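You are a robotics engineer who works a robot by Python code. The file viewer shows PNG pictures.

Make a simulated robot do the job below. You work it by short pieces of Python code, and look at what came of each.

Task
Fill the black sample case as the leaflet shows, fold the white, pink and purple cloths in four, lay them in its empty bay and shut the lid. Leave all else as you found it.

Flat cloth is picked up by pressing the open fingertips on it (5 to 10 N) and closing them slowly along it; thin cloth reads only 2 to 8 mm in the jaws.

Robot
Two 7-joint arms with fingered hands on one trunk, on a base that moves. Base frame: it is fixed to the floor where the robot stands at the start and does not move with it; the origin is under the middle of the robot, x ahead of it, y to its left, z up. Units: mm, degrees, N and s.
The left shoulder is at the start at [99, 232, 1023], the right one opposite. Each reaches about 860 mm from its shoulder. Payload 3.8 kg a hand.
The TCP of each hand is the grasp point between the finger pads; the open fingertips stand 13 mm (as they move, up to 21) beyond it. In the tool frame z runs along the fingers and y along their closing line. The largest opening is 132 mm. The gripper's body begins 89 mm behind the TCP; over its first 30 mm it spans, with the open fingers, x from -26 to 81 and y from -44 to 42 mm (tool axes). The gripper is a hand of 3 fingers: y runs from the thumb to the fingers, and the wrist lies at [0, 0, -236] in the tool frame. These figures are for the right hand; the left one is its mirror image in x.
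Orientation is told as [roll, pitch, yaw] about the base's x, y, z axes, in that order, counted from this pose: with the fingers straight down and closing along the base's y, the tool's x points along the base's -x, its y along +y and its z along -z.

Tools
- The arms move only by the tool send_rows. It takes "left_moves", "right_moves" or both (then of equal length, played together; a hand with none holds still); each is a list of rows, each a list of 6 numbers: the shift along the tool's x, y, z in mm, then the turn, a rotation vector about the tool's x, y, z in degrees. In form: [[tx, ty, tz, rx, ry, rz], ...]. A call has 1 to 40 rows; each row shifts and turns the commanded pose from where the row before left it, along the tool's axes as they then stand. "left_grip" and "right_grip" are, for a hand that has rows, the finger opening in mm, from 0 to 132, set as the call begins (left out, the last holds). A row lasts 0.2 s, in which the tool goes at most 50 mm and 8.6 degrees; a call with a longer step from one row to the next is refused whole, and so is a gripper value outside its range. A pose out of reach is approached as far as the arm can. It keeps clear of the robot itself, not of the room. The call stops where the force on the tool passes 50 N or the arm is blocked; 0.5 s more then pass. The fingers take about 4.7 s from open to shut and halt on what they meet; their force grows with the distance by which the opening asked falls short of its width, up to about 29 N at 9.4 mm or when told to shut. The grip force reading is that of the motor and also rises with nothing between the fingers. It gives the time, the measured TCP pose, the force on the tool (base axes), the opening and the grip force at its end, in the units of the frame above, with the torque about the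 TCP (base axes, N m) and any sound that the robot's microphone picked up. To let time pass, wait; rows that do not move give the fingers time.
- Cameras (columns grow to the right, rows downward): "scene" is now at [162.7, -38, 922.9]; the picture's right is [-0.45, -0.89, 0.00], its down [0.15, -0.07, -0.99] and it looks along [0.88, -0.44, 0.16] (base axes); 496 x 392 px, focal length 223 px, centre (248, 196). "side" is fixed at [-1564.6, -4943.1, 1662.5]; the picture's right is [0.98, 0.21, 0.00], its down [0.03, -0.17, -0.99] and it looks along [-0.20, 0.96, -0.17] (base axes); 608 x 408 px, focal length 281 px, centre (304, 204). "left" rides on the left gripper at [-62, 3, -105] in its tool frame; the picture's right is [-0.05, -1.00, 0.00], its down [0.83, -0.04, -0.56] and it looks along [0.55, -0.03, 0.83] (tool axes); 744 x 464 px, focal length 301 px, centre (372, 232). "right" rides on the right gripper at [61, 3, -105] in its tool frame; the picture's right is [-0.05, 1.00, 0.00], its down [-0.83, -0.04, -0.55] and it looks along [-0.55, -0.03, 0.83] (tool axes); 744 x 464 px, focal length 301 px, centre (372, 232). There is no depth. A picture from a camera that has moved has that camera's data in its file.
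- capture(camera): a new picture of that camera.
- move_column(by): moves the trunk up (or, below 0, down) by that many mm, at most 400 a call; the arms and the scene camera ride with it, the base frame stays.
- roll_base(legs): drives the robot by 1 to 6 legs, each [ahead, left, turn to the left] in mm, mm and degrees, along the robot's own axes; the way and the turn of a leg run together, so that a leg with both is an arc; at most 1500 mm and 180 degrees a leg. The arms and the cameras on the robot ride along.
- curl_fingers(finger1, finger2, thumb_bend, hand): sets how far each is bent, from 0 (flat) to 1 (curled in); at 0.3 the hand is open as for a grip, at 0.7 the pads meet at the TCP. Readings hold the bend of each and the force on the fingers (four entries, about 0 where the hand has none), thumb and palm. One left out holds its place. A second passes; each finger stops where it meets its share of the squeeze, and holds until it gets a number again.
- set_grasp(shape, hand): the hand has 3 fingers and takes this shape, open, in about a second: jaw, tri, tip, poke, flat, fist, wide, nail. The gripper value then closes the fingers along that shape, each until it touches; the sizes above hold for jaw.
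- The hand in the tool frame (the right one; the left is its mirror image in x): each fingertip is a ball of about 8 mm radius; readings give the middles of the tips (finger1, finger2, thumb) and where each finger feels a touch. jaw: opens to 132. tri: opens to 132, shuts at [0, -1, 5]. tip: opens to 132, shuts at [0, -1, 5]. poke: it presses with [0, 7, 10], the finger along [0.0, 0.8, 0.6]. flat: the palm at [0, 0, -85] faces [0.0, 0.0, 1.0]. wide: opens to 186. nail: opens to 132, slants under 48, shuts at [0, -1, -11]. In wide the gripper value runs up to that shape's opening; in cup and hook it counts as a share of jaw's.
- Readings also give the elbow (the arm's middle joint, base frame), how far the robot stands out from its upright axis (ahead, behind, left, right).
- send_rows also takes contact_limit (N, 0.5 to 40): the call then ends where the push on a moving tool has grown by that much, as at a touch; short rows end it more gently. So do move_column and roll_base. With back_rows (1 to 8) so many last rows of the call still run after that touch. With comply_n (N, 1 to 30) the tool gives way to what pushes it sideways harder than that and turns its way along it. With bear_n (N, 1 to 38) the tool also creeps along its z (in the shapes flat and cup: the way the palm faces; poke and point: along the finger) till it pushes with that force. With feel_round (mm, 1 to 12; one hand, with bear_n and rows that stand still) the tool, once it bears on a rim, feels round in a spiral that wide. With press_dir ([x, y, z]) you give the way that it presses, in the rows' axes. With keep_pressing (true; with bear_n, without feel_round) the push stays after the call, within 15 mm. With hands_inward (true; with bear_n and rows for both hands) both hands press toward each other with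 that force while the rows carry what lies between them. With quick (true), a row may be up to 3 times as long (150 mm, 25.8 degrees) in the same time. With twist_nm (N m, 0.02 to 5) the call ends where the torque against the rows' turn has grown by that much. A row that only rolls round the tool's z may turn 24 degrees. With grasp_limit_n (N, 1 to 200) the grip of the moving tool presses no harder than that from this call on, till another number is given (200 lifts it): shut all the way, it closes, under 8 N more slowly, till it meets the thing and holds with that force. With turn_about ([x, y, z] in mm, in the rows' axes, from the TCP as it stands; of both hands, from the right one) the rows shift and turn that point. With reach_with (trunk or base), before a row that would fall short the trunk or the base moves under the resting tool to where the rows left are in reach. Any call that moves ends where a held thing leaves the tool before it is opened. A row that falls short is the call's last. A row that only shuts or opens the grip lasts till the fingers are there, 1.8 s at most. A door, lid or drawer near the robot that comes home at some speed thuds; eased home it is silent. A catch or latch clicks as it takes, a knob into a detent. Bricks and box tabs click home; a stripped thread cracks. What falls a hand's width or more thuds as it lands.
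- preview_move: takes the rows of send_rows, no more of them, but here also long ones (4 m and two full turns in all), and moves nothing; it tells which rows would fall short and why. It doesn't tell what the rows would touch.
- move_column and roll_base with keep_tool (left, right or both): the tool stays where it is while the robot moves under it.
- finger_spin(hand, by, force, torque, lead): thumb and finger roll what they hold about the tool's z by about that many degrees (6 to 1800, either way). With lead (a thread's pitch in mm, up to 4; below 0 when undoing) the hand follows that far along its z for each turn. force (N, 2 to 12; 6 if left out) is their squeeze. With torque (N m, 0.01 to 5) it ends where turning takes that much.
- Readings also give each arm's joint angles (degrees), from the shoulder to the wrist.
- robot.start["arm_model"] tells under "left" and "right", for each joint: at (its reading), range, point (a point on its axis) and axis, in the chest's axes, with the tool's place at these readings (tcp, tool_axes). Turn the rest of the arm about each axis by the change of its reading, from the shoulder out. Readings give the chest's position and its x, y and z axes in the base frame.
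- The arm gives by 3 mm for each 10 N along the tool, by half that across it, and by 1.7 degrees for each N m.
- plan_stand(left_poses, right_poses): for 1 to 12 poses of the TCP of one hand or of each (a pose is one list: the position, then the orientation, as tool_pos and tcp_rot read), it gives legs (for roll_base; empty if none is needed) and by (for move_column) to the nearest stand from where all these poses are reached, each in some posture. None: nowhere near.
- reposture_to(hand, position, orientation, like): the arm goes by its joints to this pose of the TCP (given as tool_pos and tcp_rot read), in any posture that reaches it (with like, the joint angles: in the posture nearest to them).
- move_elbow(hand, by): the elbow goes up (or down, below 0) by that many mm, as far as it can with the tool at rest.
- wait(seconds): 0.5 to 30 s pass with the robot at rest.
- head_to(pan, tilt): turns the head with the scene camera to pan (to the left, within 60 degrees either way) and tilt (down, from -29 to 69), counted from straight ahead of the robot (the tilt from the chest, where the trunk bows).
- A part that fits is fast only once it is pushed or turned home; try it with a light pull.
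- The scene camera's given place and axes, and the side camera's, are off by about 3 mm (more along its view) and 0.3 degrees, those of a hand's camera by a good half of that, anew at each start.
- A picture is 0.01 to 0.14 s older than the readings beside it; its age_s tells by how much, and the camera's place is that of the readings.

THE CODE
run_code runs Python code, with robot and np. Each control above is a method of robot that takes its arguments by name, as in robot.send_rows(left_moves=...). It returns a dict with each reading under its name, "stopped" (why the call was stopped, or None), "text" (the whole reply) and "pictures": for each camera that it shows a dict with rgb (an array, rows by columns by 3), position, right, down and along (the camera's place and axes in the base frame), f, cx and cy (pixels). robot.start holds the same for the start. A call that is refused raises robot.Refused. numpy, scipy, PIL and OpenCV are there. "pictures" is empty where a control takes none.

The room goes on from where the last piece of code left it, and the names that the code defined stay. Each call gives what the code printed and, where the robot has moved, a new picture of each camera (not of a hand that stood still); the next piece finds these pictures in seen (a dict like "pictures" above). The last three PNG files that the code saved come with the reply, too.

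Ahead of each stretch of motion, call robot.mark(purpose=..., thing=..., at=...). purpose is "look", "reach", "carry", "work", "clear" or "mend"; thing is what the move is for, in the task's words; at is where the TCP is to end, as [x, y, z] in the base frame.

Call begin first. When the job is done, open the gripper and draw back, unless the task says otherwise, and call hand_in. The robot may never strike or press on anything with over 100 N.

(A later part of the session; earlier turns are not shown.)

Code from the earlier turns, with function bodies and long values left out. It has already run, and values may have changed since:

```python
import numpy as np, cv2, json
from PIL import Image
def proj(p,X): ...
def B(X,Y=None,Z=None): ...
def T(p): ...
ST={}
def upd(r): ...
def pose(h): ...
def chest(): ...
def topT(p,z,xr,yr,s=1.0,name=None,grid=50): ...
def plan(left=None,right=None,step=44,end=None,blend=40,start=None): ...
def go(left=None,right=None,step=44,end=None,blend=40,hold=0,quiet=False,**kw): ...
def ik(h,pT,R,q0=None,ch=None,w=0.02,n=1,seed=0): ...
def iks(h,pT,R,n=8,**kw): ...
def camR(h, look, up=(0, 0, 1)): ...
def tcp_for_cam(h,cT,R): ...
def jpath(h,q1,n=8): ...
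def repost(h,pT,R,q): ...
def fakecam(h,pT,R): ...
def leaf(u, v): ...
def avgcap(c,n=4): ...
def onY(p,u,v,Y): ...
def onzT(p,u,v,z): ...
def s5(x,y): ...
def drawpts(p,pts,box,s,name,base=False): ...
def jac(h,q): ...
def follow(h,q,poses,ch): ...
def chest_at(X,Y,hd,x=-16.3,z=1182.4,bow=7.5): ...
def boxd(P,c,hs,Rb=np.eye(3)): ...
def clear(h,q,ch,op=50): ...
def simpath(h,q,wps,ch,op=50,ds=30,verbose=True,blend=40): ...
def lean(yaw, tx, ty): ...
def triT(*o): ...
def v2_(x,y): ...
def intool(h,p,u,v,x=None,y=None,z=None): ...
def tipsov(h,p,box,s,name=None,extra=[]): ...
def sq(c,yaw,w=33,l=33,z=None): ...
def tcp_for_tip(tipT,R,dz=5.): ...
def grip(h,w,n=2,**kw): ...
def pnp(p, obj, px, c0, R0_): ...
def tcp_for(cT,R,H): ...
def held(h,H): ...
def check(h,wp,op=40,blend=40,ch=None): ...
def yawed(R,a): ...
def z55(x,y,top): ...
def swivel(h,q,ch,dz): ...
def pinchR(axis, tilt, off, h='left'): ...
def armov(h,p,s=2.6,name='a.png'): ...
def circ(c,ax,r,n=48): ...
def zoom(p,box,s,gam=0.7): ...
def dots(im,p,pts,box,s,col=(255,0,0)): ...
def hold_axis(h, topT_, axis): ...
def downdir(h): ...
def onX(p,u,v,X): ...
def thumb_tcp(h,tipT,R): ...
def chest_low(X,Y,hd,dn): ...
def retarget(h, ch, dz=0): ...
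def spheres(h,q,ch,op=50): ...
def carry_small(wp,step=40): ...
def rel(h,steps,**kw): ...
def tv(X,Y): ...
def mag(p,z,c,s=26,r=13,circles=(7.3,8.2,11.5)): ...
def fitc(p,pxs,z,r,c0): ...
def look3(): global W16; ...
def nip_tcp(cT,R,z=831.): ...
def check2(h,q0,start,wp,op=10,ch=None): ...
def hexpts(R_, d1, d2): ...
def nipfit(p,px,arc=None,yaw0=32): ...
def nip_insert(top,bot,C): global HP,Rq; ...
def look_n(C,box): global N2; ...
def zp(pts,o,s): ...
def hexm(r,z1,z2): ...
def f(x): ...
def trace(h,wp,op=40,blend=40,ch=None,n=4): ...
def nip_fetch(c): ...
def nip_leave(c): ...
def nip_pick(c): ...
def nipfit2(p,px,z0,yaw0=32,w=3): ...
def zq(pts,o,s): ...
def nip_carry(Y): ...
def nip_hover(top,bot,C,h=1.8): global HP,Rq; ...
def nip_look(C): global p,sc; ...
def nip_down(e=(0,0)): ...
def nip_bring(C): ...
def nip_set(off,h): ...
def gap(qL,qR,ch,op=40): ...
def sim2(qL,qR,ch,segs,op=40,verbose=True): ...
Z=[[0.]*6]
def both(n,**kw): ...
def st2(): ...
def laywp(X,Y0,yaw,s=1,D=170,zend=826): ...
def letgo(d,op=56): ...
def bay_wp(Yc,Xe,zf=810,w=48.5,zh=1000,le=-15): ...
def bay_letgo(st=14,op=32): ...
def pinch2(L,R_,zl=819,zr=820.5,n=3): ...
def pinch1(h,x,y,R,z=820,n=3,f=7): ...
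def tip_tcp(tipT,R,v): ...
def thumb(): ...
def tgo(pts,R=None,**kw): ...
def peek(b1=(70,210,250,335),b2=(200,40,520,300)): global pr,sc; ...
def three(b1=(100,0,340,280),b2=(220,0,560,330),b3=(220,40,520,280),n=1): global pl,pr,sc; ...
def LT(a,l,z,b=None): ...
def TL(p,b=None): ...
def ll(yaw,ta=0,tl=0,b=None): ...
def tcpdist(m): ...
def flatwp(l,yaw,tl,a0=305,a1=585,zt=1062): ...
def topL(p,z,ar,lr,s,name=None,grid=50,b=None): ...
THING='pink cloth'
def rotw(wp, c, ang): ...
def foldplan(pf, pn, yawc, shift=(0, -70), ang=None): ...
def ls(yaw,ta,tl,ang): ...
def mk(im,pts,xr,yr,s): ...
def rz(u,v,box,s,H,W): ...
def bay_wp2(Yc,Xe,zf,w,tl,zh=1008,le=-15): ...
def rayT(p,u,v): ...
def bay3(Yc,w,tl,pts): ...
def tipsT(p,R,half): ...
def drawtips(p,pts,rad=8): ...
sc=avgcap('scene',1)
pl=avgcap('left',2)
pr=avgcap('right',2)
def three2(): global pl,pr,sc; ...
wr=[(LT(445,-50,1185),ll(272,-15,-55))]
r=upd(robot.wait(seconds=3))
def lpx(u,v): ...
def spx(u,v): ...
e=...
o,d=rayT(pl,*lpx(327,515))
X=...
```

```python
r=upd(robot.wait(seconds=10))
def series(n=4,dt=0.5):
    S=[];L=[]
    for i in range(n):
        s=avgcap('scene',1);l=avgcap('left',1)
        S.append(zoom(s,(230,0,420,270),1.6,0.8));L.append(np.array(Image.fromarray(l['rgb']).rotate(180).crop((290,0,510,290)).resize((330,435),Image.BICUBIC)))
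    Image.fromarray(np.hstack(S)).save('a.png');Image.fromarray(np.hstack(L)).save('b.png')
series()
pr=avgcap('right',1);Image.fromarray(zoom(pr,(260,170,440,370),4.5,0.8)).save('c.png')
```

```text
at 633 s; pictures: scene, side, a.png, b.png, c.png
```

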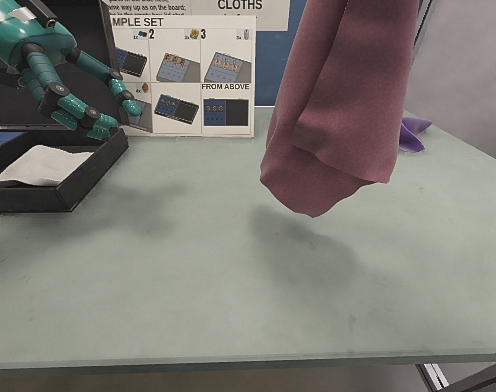

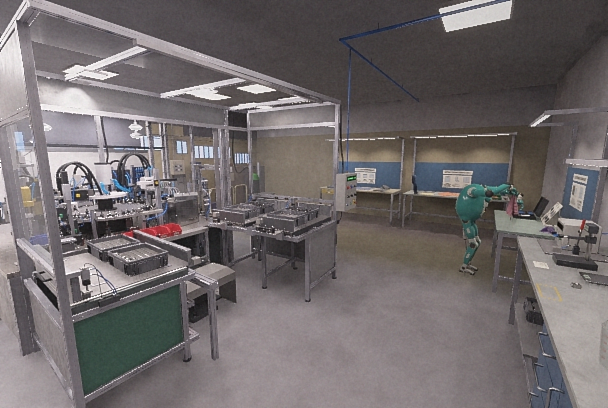

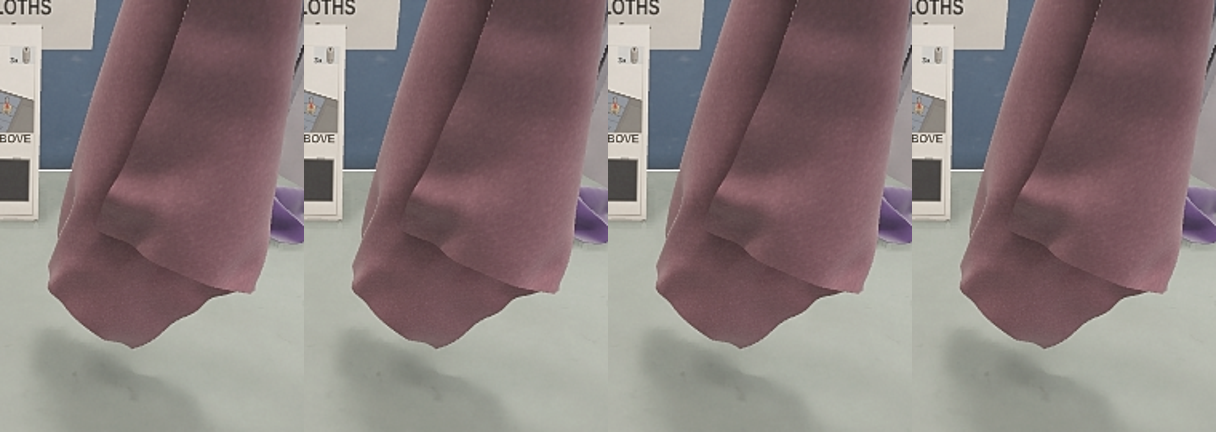

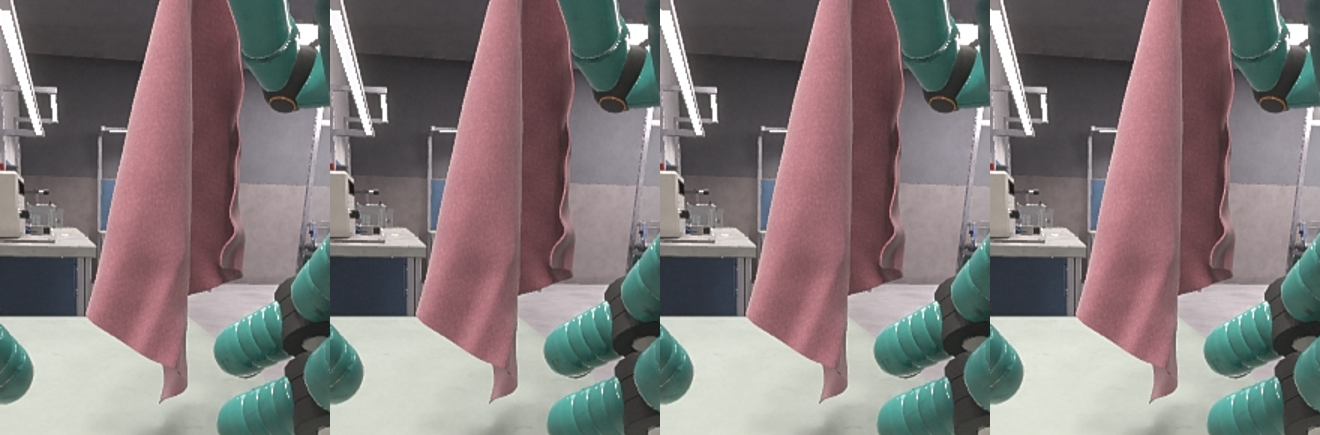

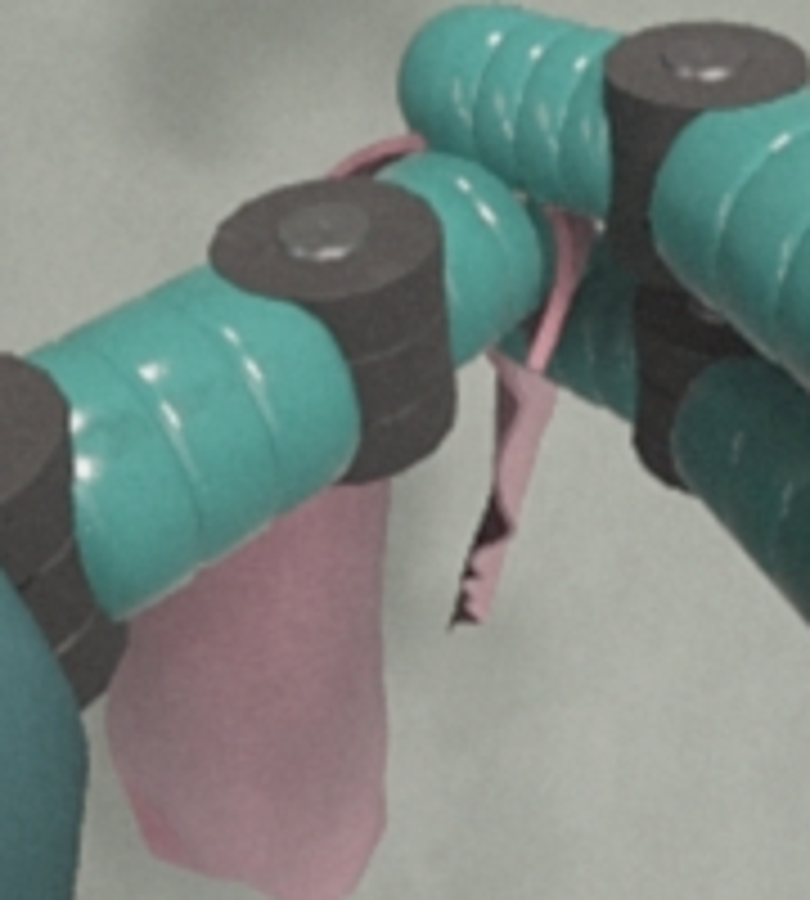

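```python
sc=avgcap('scene',2);pl=avgcap('left',2)
Image.fromarray(zoom(sc,(270,60,400,200),6,0.7)).save('a.png')
Image.fromarray(np.array(Image.fromarray(pl['rgb']).rotate(180).crop((390,80,490,220)).resize((600,840),Image.BICUBIC))).save('b.png')
```

```text
at 633 s; pictures: a.png, b.png
```

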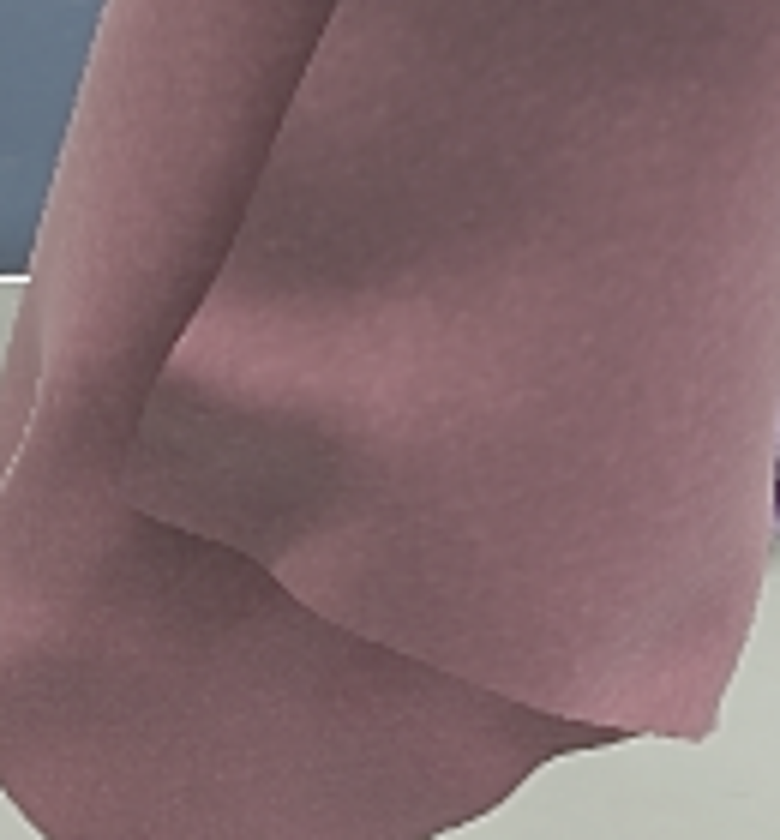

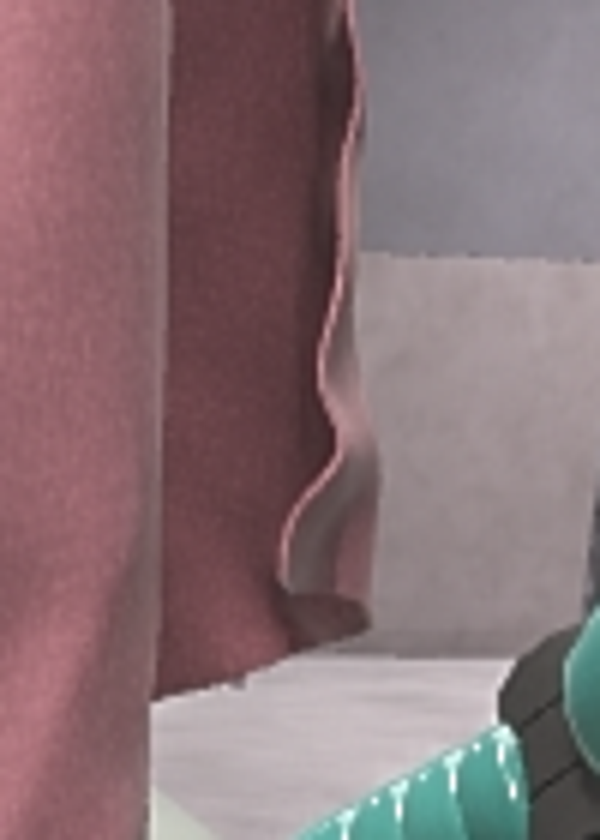

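```python
def lpx2(u,v): return (744-(390+u/6),464-(80+v/6))
def spx2(u,v): return (270+u/6,60+v/6)
for nm,a,b in[('corner',(120,500),(284,585)),('kink',(170,370),(340,440)),('edge',(335,0),(350,20)),('bottom far',(712,740),(370,622))]:
    X,e=triT((sc,)+spx2(*a),(pl,)+lpx2(*b));print(nm,TL(X),e)
X,e=triT((sc,261,180),(pl,744-(290+187/1.5),464-355/1.5));print('body nose',TL(X),e)
```

```text
corner [407.4   1.5 959. ] [4.0, 4.0]
kink [397.9  -3.3 985.1] [3.3, 3.3]
edge [ 398.5  -15.9 1046. ] [9.7, 9.7]
bottom far [371.7 -86.4 942.4] [4.5, 4.5]
body nose [431.9  31.3 896.2] [3.3, 3.3]
at 633 s; pictures: none, as the robot has not moved
```

```python
Rg=ll(90,0,70);pg=LT(399,-7,979);zd=T(Rg[:,2])
wl=[(LT(420,130,1000),ll(90,0,62),40),(pg-zd*50,Rg)]
sim2(ST['left_joint angles'],ST['right_joint angles'],chest(),[(wl,None),([(pg,Rg)],None)],40)
robot.mark(purpose="reach",thing=THING,at=list(B(pg)))
r=go(left=wl,step=30,end=12,left_grip=34,quiet=True);print(r['stopped']);st2()
sc=avgcap('scene',1);pl=avgcap('left',1)
tp=tipsT(pg,Rg,26)
Image.fromarray(zoom(drawtips(sc,tp),(150,20,400,230),3.6,0.7)).save('a.png')
Image.fromarray(zoom(drawtips(pl,tp),(220,60,520,330),3,0.9)).rotate(180).save('b.png')
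```

```text
gap (177, 'fing', 'fing')
   l err 0 mg 33 (121, 'rwall', 'cam') q [ 52  64 -55 111 -45  37  21] elb [ 519 -112 1106]
   r err 0 mg 29 (342, 'leaflet', 'fing') q [  75   69  -41  115  -72   54 -110] elb [  384 -1070  1211]
gap (176, 'palm', 'fing')
   l err 0 mg 33 (137, 'table', 'cam') q [ 56  58 -61 110 -51  32  25] elb [ 541 -144 1094]
   r err 0 mg 29 (342, 'leaflet', 'fing') q [  75   69  -41  115  -72   54 -110] elb [  384 -1070  1211]
None
left [ 630.1 -588.3  994.1] F [-0.1 -0.  -0.6] open 33.8 gf 0.1 ff [0.0, 0.0, 0.1, 0.0, 0.1, 0.1]
right [ 659.9 -684.8 1185.4] F [ 0.1 -0.9 -1.5] open 0.0 gf 29.1 ff [0.0, 0.0, 0.1, 0.0, 0.0, 0.0]
at 636 s; pictures: scene, left, side, a.png, b.png
```

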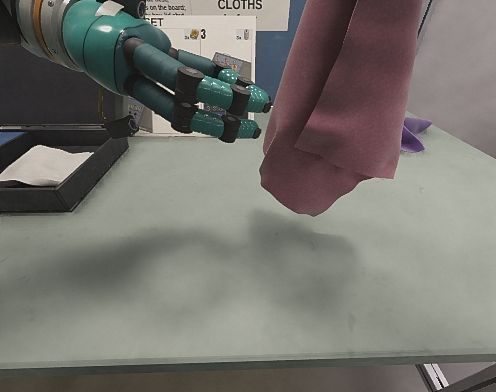

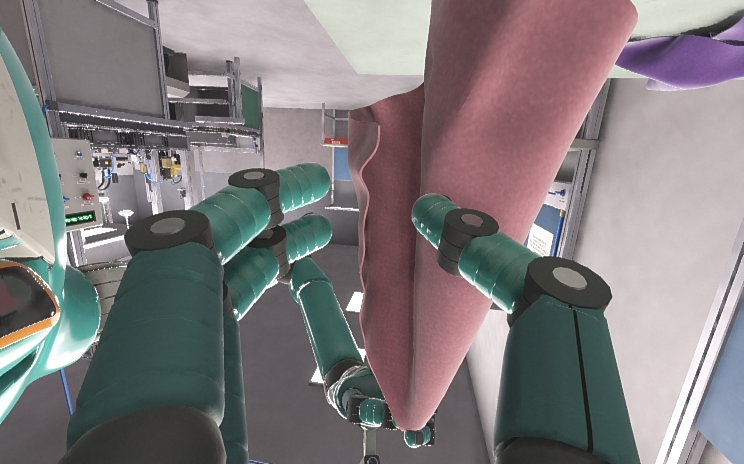

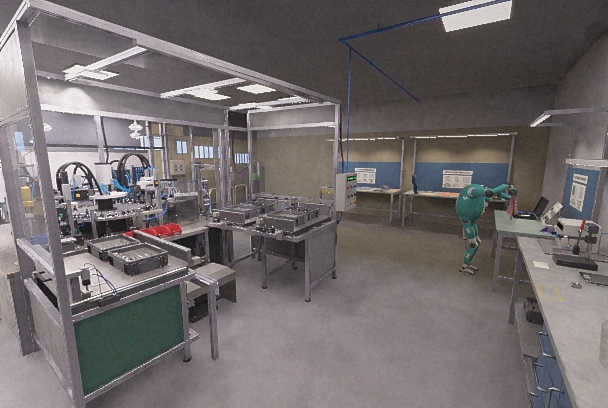

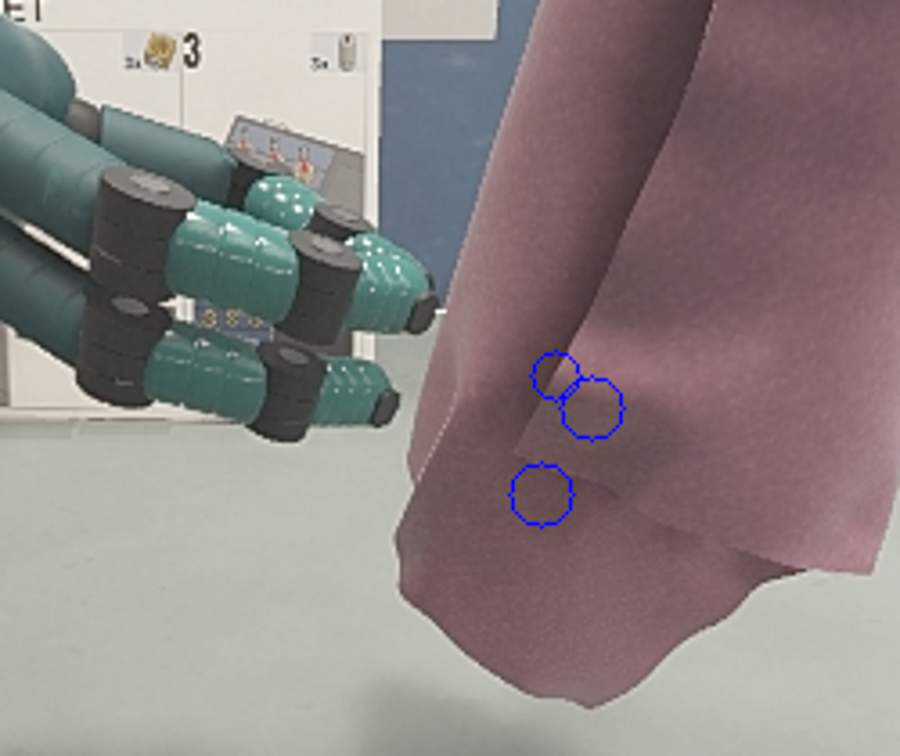

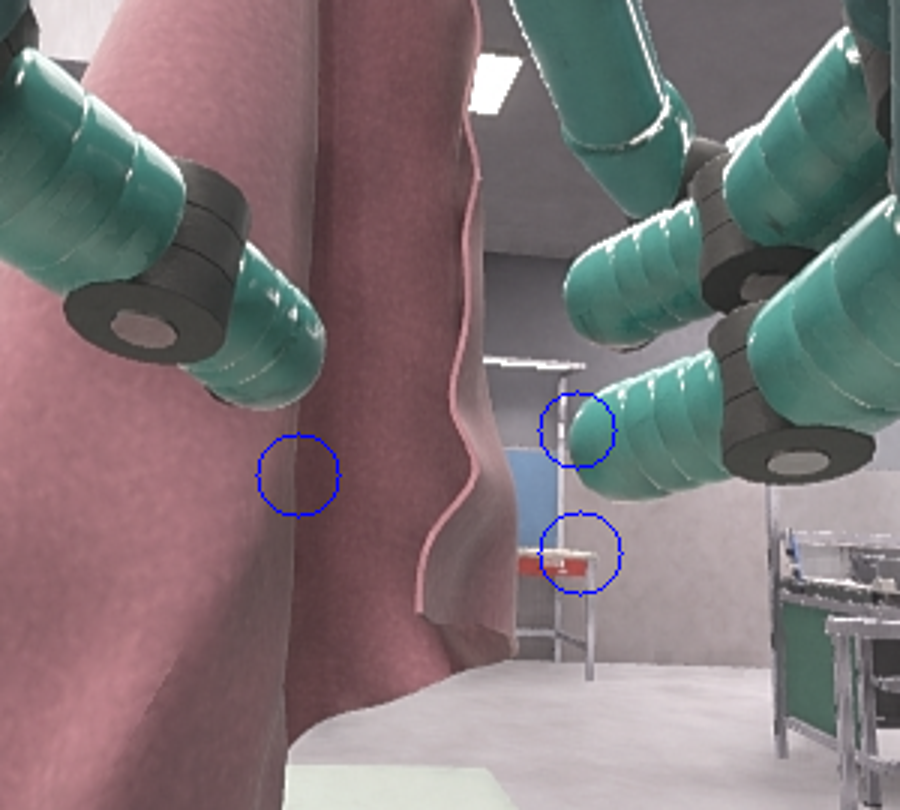

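```python
X,e=triT((sc,150+517/3.6,20+455/3.6),(pl,220+(900-420)/3,60+(810-612)/3));print('corner',TL(X),e)
pg=LT(392,-9,977)
r=go(left=[(pg-zd*36,Rg,10),(pg,Rg)],step=12,quiet=True);print(r['stopped']);st2()
sc=avgcap('scene',1);pl=avgcap('left',1)
Image.fromarray(zoom(sc,(180,40,400,220),4,0.7)).save('a.png')
Image.fromarray(zoom(pl,(220,60,520,330),3,0.9)).rotate(180).save('b.png')
```

```text
corner [402.5  -2.5 958.6] [3.7, 3.7]
None
left [ 615.6 -635.6  976.5] F [-0.   0.1 -0.7] open 33.8 gf 0.1 ff [0.0, 0.0, 0.1, 0.0, 0.1, 0.1]
right [ 659.9 -684.8 1185.5] F [ 0.1 -1.  -1.5] open 0.0 gf 28.9 ff [0.1, 0.0, 0.0, 0.0, 0.1, 0.0]
at 639 s; pictures: scene, left, side, a.png, b.png
```

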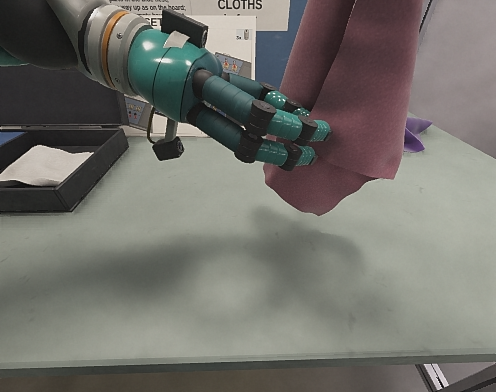

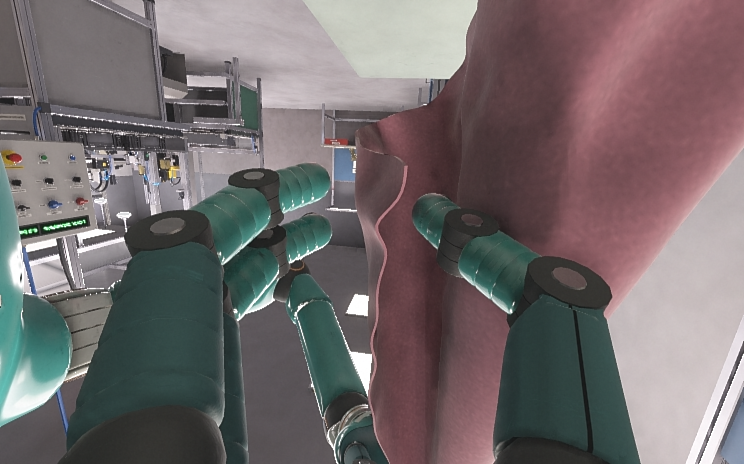

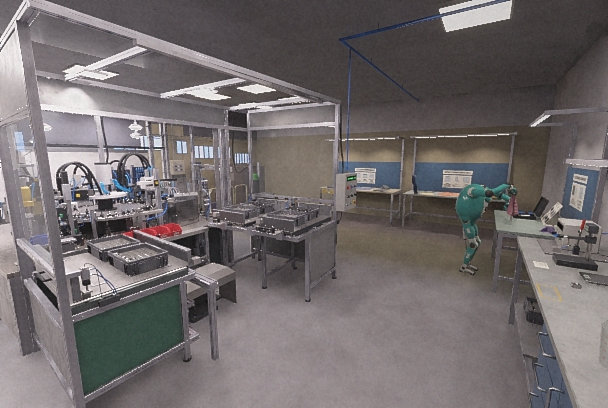

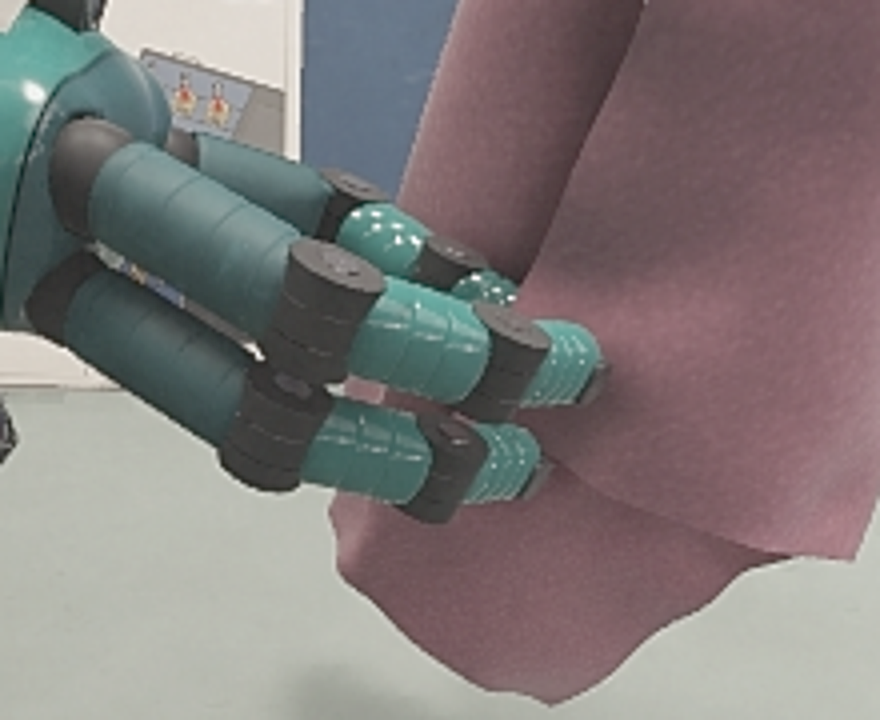

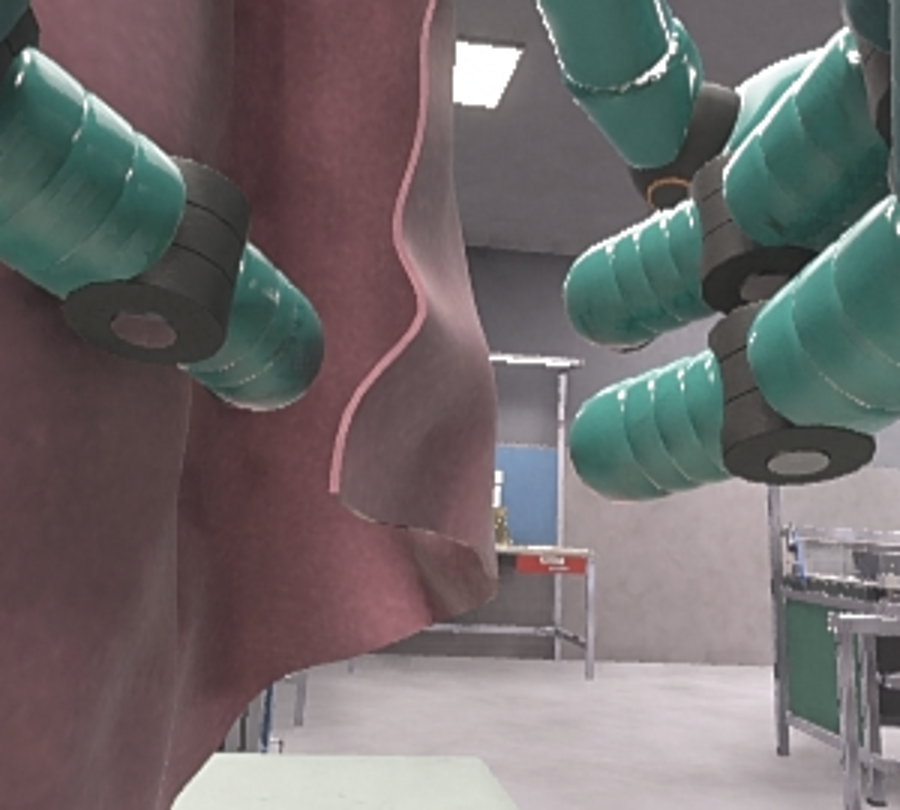

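```python
robot.mark(purpose="work",thing=THING,at=list(B(pg+zd*5)))
r=upd(robot.send_rows(left_moves=[[0,0,3,0,0,0],[0,0,2,0,0,0]]+Z*5,left_grip=0));print(r['stopped']);st2();print(ST['left_fingertips'])
sc=avgcap('scene',1);pl=avgcap('left',1)
Image.fromarray(zoom(sc,(180,40,400,220),4,0.7)).save('a.png')
Image.fromarray(zoom(pl,(220,60,520,330),3,0.9)).rotate(180).save('b.png')
```

```text
None
left [ 614.6 -639.9  975. ] F [ 0.1  0.1 -0.6] open 0.0 gf 0.0 ff [0.1, 0.0, 0.0, 0.1, 0.0, 0.0]
right [ 659.9 -684.8 1185.4] F [ 0.  -0.9 -1.6] open 0.0 gf 28.9 ff [0.1, 0.0, 0.0, 0.0, 0.1, 0.0]
[[-11.8, 4.6, 7.4], [12.2, 6.8, 5.6], [-0.3, -7.6, 5.2]]
at 641 s; pictures: scene, left, side, a.png, b.png
```

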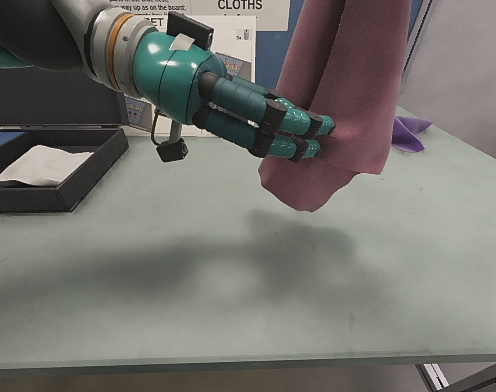

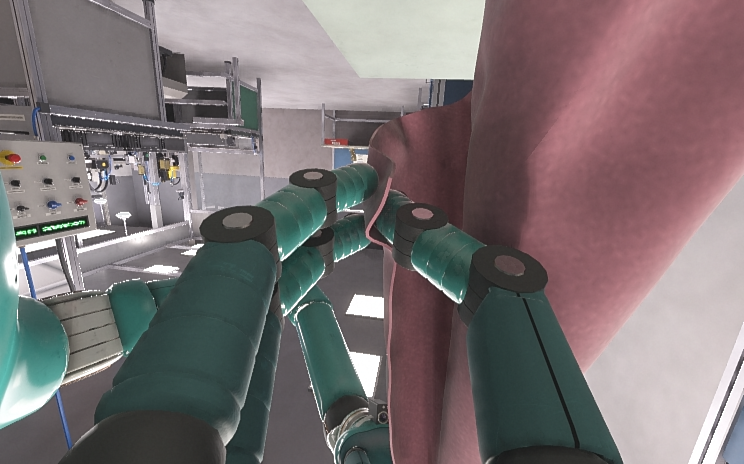

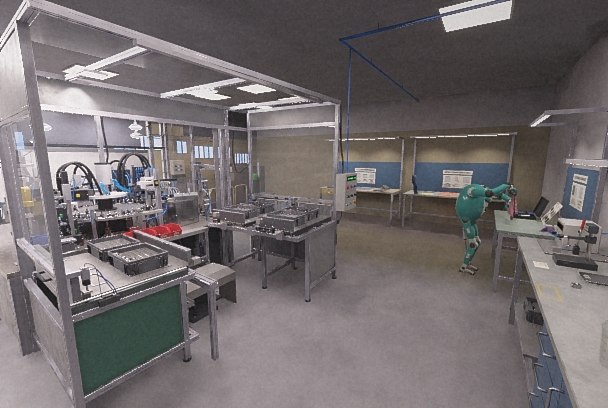

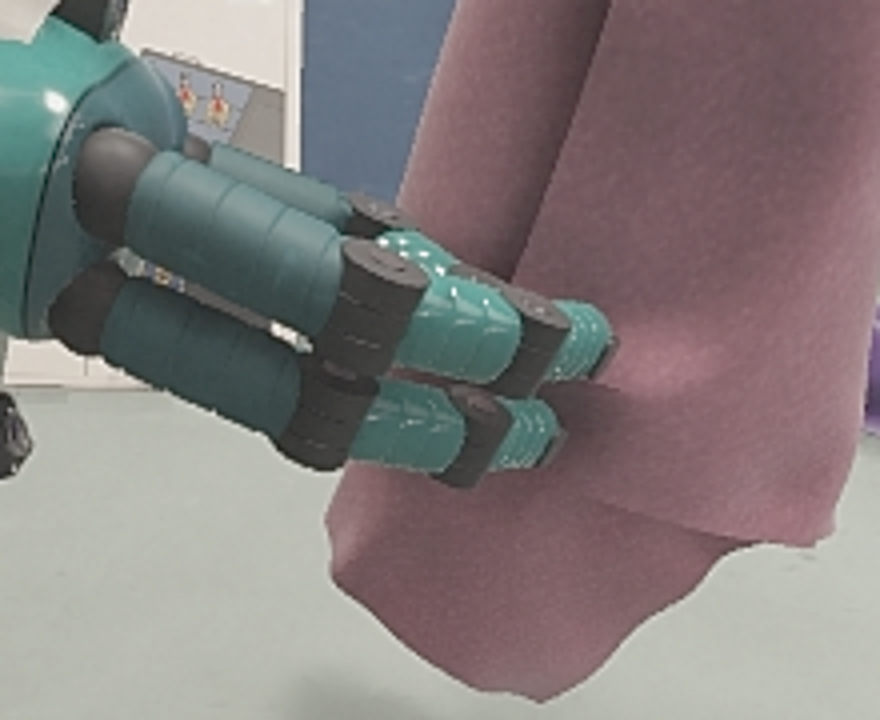

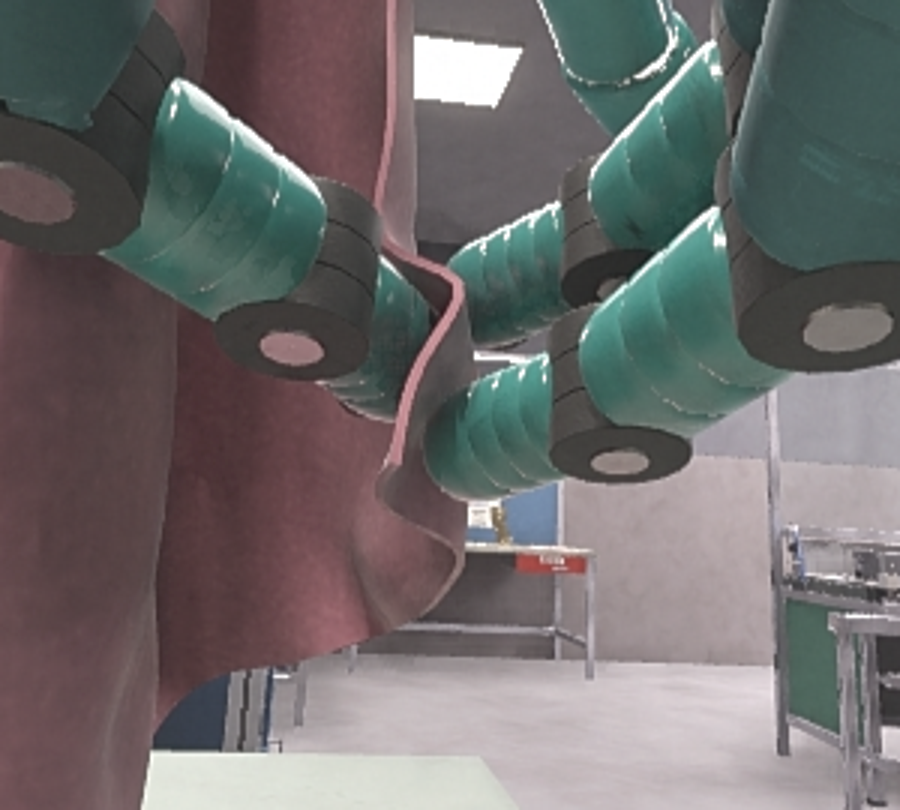

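```python
XL,XR,Y0=808,570,-600
wl=[(LT(420,70,1010),ll(84,0,48),60),(LT(505,130,1085),ll(50,0,12),60),((XL,Y0,1095),lean(0,0,0))]
wr=[(LT(432,-62,1165),ll(262,-15,-42),60),(LT(385,-55,1115),ll(228,-18,-20),60),((XR,Y0,1095),lean(180,-22,0))]
m=plan(wl,wr,22);print(tcpdist(m))
def lr(Y,z,tl=0,bl=30,taR=-22): return ((XL,Y,z),lean(0,0,tl),bl),((XR,Y,z),lean(180,taR,tl),bl)
def zipw(pts): a=[lr(*p) for p in pts];return [x[0] for x in a],[x[1] for x in a]
P1=zipw([(Y0+10,1068,0,15),(Y0+80,1010,0,40),(Y0+155,948,0,10)])
P2=zipw([(Y0+115,930,-3,30),(Y0+65,882,-6,30),(Y0+32,832,-8,10)])
sim2(ST['left_joint angles'],ST['right_joint angles'],chest(),[(wl,wr),P1,P2],10)
```

```text
[216, 209, 204, 201, 199, 197, 195, 193, 191, 189, 188, 188, 189, 191, 194, 198, 202, 206, 209, 211, 211, 211, 209, 209, 210, 211, 214, 218, 223, 229, 235, 238]
gap (118, 'fore', 'cam')
   l err 0 mg 17 (148, 'table', 'cam') q [108  27 -78  46 -78  98 -39] elb [ 602 -389 1285]
   r err 0 mg 16 (278, 'table', 'fing') q [110  39 -68 123 -91  91   9] elb [ 499 -899 1314]
gap (87, 'upper', 'fore')
   l err 0 mg 19 (118, 'leaflet', 'cam') q [ 90  51 -81  75 -83  82 -38] elb [ 602 -231 1220]
   r err 0 mg 21 (131, 'table', 'fing') q [ 106    6  -83  101 -108   84   19] elb [ 530 -734 1228]
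gap (104, 'upper', 'fore')
   l err 0 mg 32 (17, 'table', 'fing') q [ 87  19 -88  44 -90  80 -38] elb [ 606 -396 1147]
   r err 0 mg 25 (13, 'table', 'fing') q [  88   26  -98  119 -133   70   24] elb [ 524 -874 1157]
at 641 s; pictures: none, as the robot has not moved
```

```python
robot.mark(purpose="work",thing=THING,at=list(B(np.array([XL,Y0,1095.]))))
r=go(left=wl,right=wr,step=22,quiet=True);print(r['stopped']);st2()
r=upd(robot.wait(seconds=2))
sc=avgcap('scene',1);pl=avgcap('left',1);pr=avgcap('right',1)
sd=avgcap('side',2);Image.fromarray(zoom(sd,(470,160,560,240),9,0.9)).save('a.png')
```

```text
None
left [ 806.3 -601.1 1096.1] F [-4.   1.8 -1.3] open 0.0 gf 28.6 ff [0.0, 0.1, 0.0, 0.0, 0.1, 0.0]
right [ 571.6 -599.8 1095.2] F [ 4.6 -1.1 -1.1] open 0.0 gf 29.1 ff [0.0, 0.0, 0.0, 0.1, 0.1, 0.0]
at 650 s; pictures: scene, right, left, side, a.png
```

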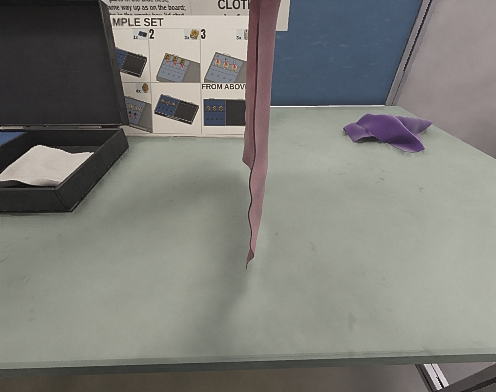

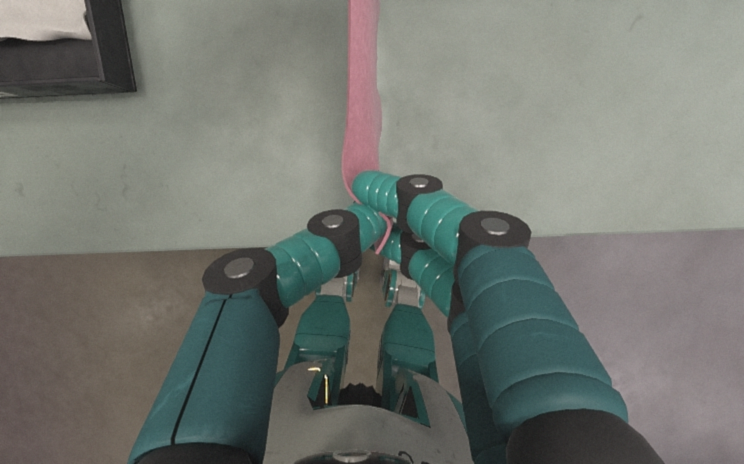

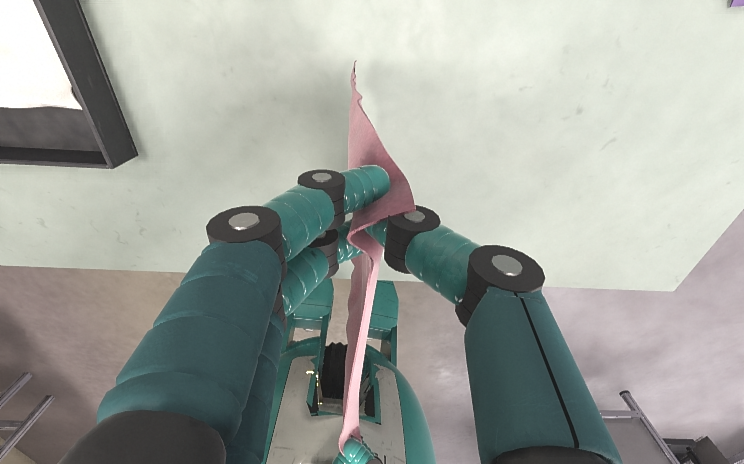

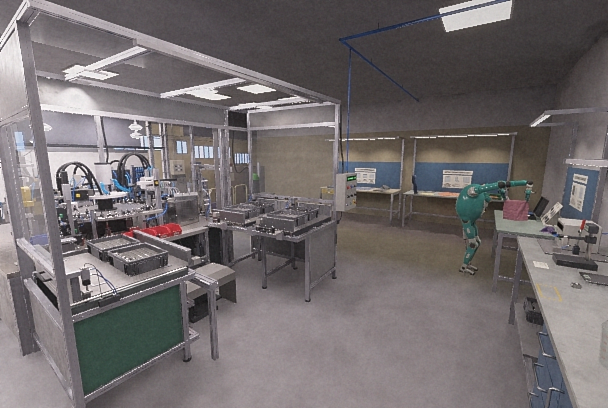

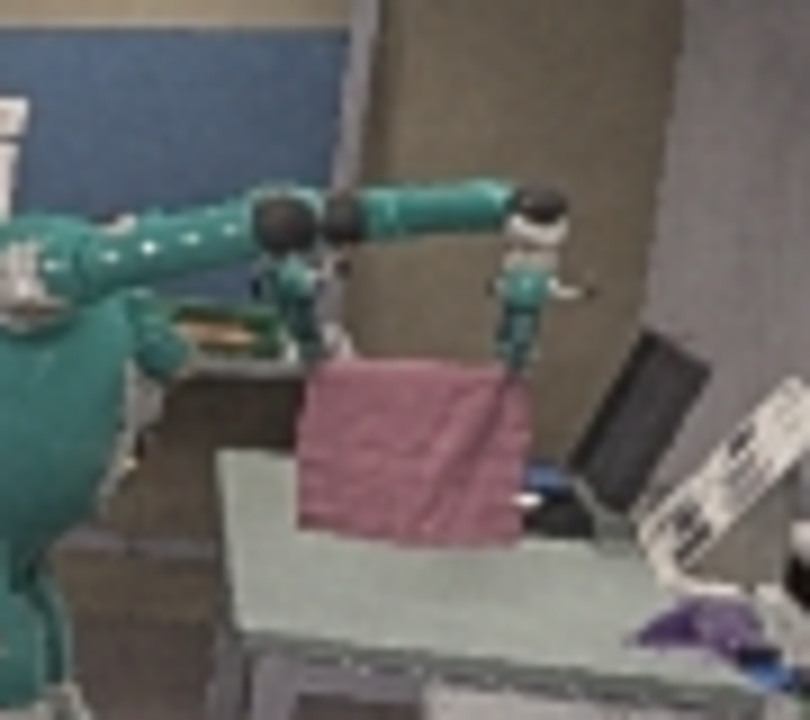

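```python
XL,XR=804,573
P1=zipw([(Y0+12,1066,0,15),(Y0+82,1008,0,40),(Y0+160,950,0,10)])
robot.mark(purpose="work",thing=THING,at=list(B(np.array(P1[0][-1][0],float))))
r=go(left=P1[0],right=P1[1],step=20,quiet=True);print(r['stopped']);st2()
sc=avgcap('scene',2);pl=avgcap('left',1);pr=avgcap('right',1)
topT(sc,806,(500,900),(-700,-330),2.2,'a.png');topT(pl,804,(500,900),(-700,-330),2.2,'b.png')
```

```text
None
left [ 804.4 -440.   949.5] F [-4.3  1.1 -1.4] open 0.0 gf 29.0 ff [0.1, 0.0, 0.0, 0.0, 0.0, 0.1]
right [ 571.5 -440.5  949.5] F [ 4.7 -1.2 -1.3] open 0.0 gf 29.2 ff [0.0, 0.1, 0.0, 0.1, 0.0, 0.0]
at 654 s; pictures: scene, right, left, side, a.png, b.png
```

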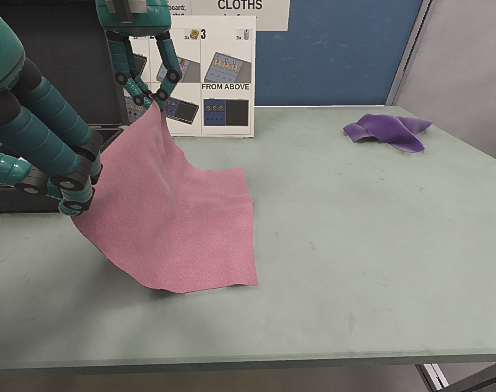

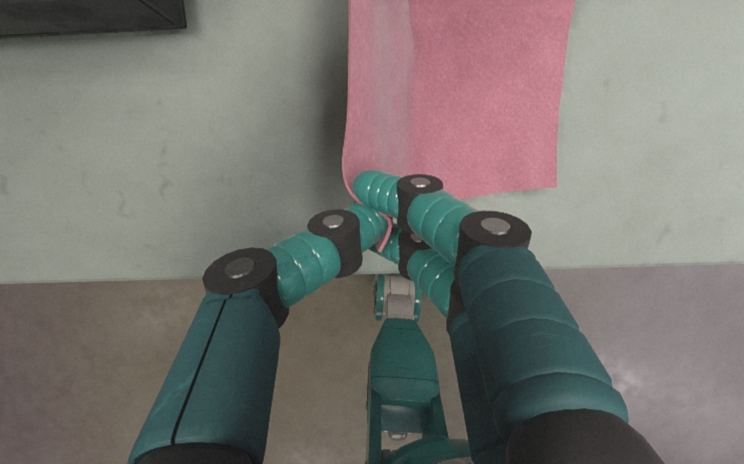

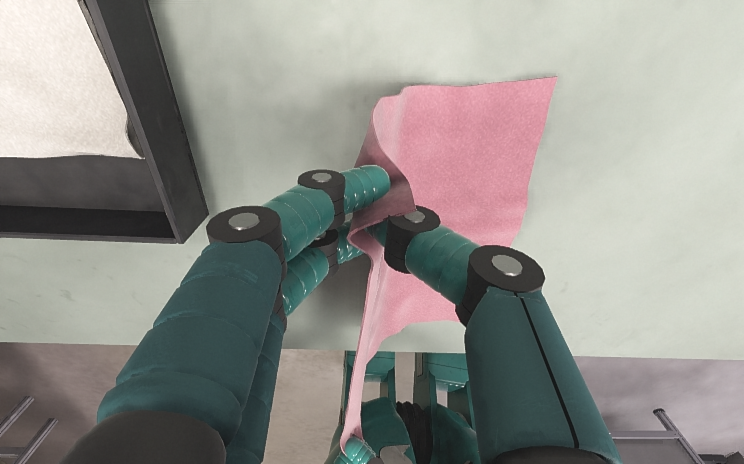

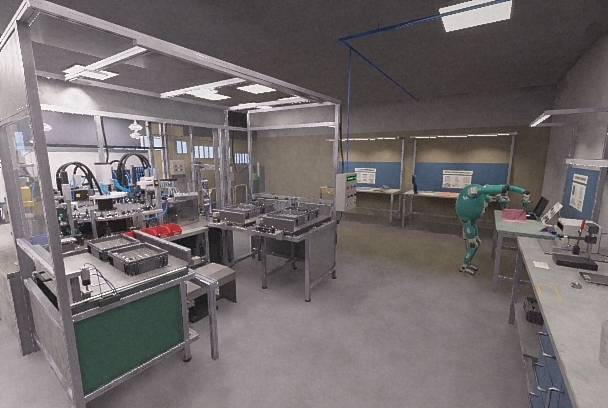

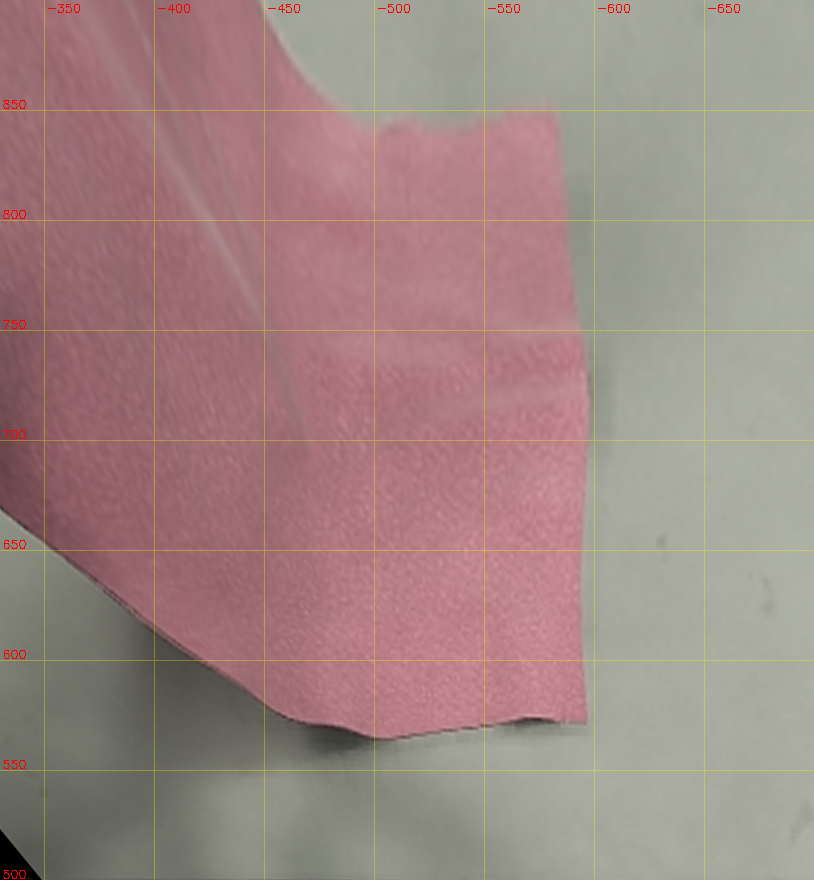

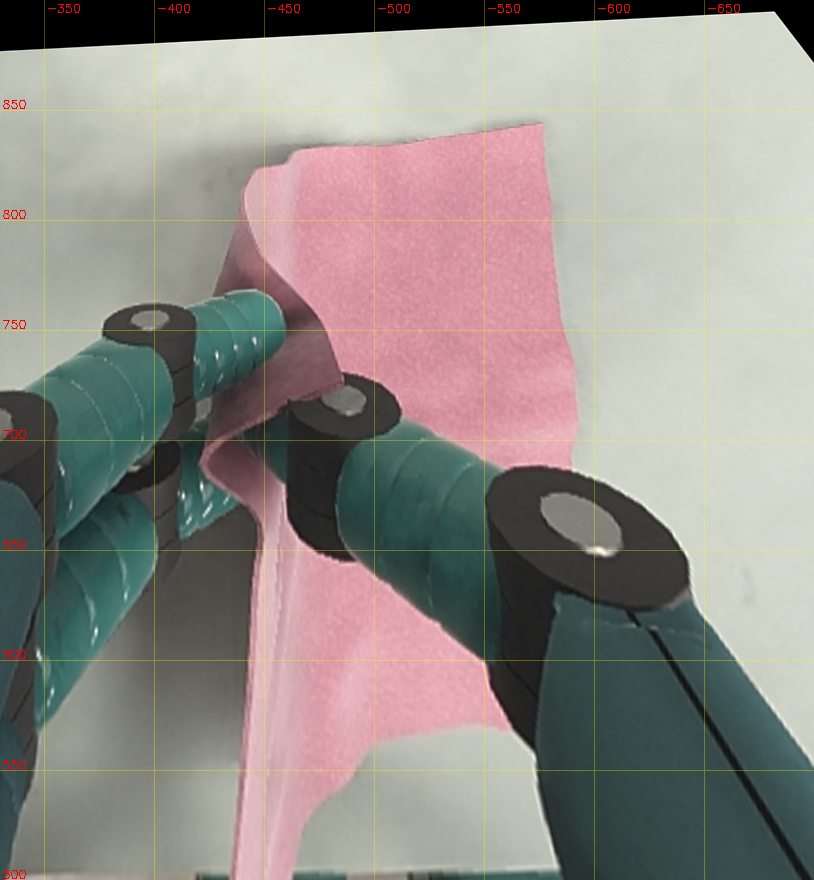

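```python
def LRw(l,r_,tl,bl): return (l,lean(0,0,tl),bl),(r_,lean(180,-22,tl),bl)
pts=[LRw((808,-475,936),(579,-485,938),-2,30),LRw((812,-518,893),(584,-540,896),-5,30),LRw((813,-534,864),(585,-562,865),-7,10)]
wl=[p[0] for p in pts];wr=[p[1] for p in pts]
print(tcpdist(plan(wl,wr,16)))
robot.mark(purpose="work",thing=THING,at=list(B(np.array([814.,-548,832]))))
r=go(left=wl,right=wr,step=16,quiet=True);print(r['stopped']);st2()
sc=avgcap('scene',2);pl=avgcap('left',1);pr=avgcap('right',1)
topT(sc,806,(500,900),(-700,-330),2.2,'a.png');topT(pl,804,(500,900),(-700,-330),2.2,'b.png');topT(pr,804,(500,900),(-700,-330),2.2,'c.png')
```

```text
[232, 231, 230, 229, 229, 229, 229, 229, 229, 230, 230]
None
left [ 814.3 -534.4  863.8] F [-2.   0.7 -0.9] open 0.0 gf 28.5 ff [0.0, 0.1, 0.0, 0.1, 0.0, 0.0]
right [ 584.  -561.3  864.4] F [ 2.3 -1.  -1.3] open 0.0 gf 28.9 ff [0.0, 0.0, 0.0, 0.0, 0.0, 0.0]
at 656 s; pictures: scene, right, left, side, a.png, b.png, c.png
```

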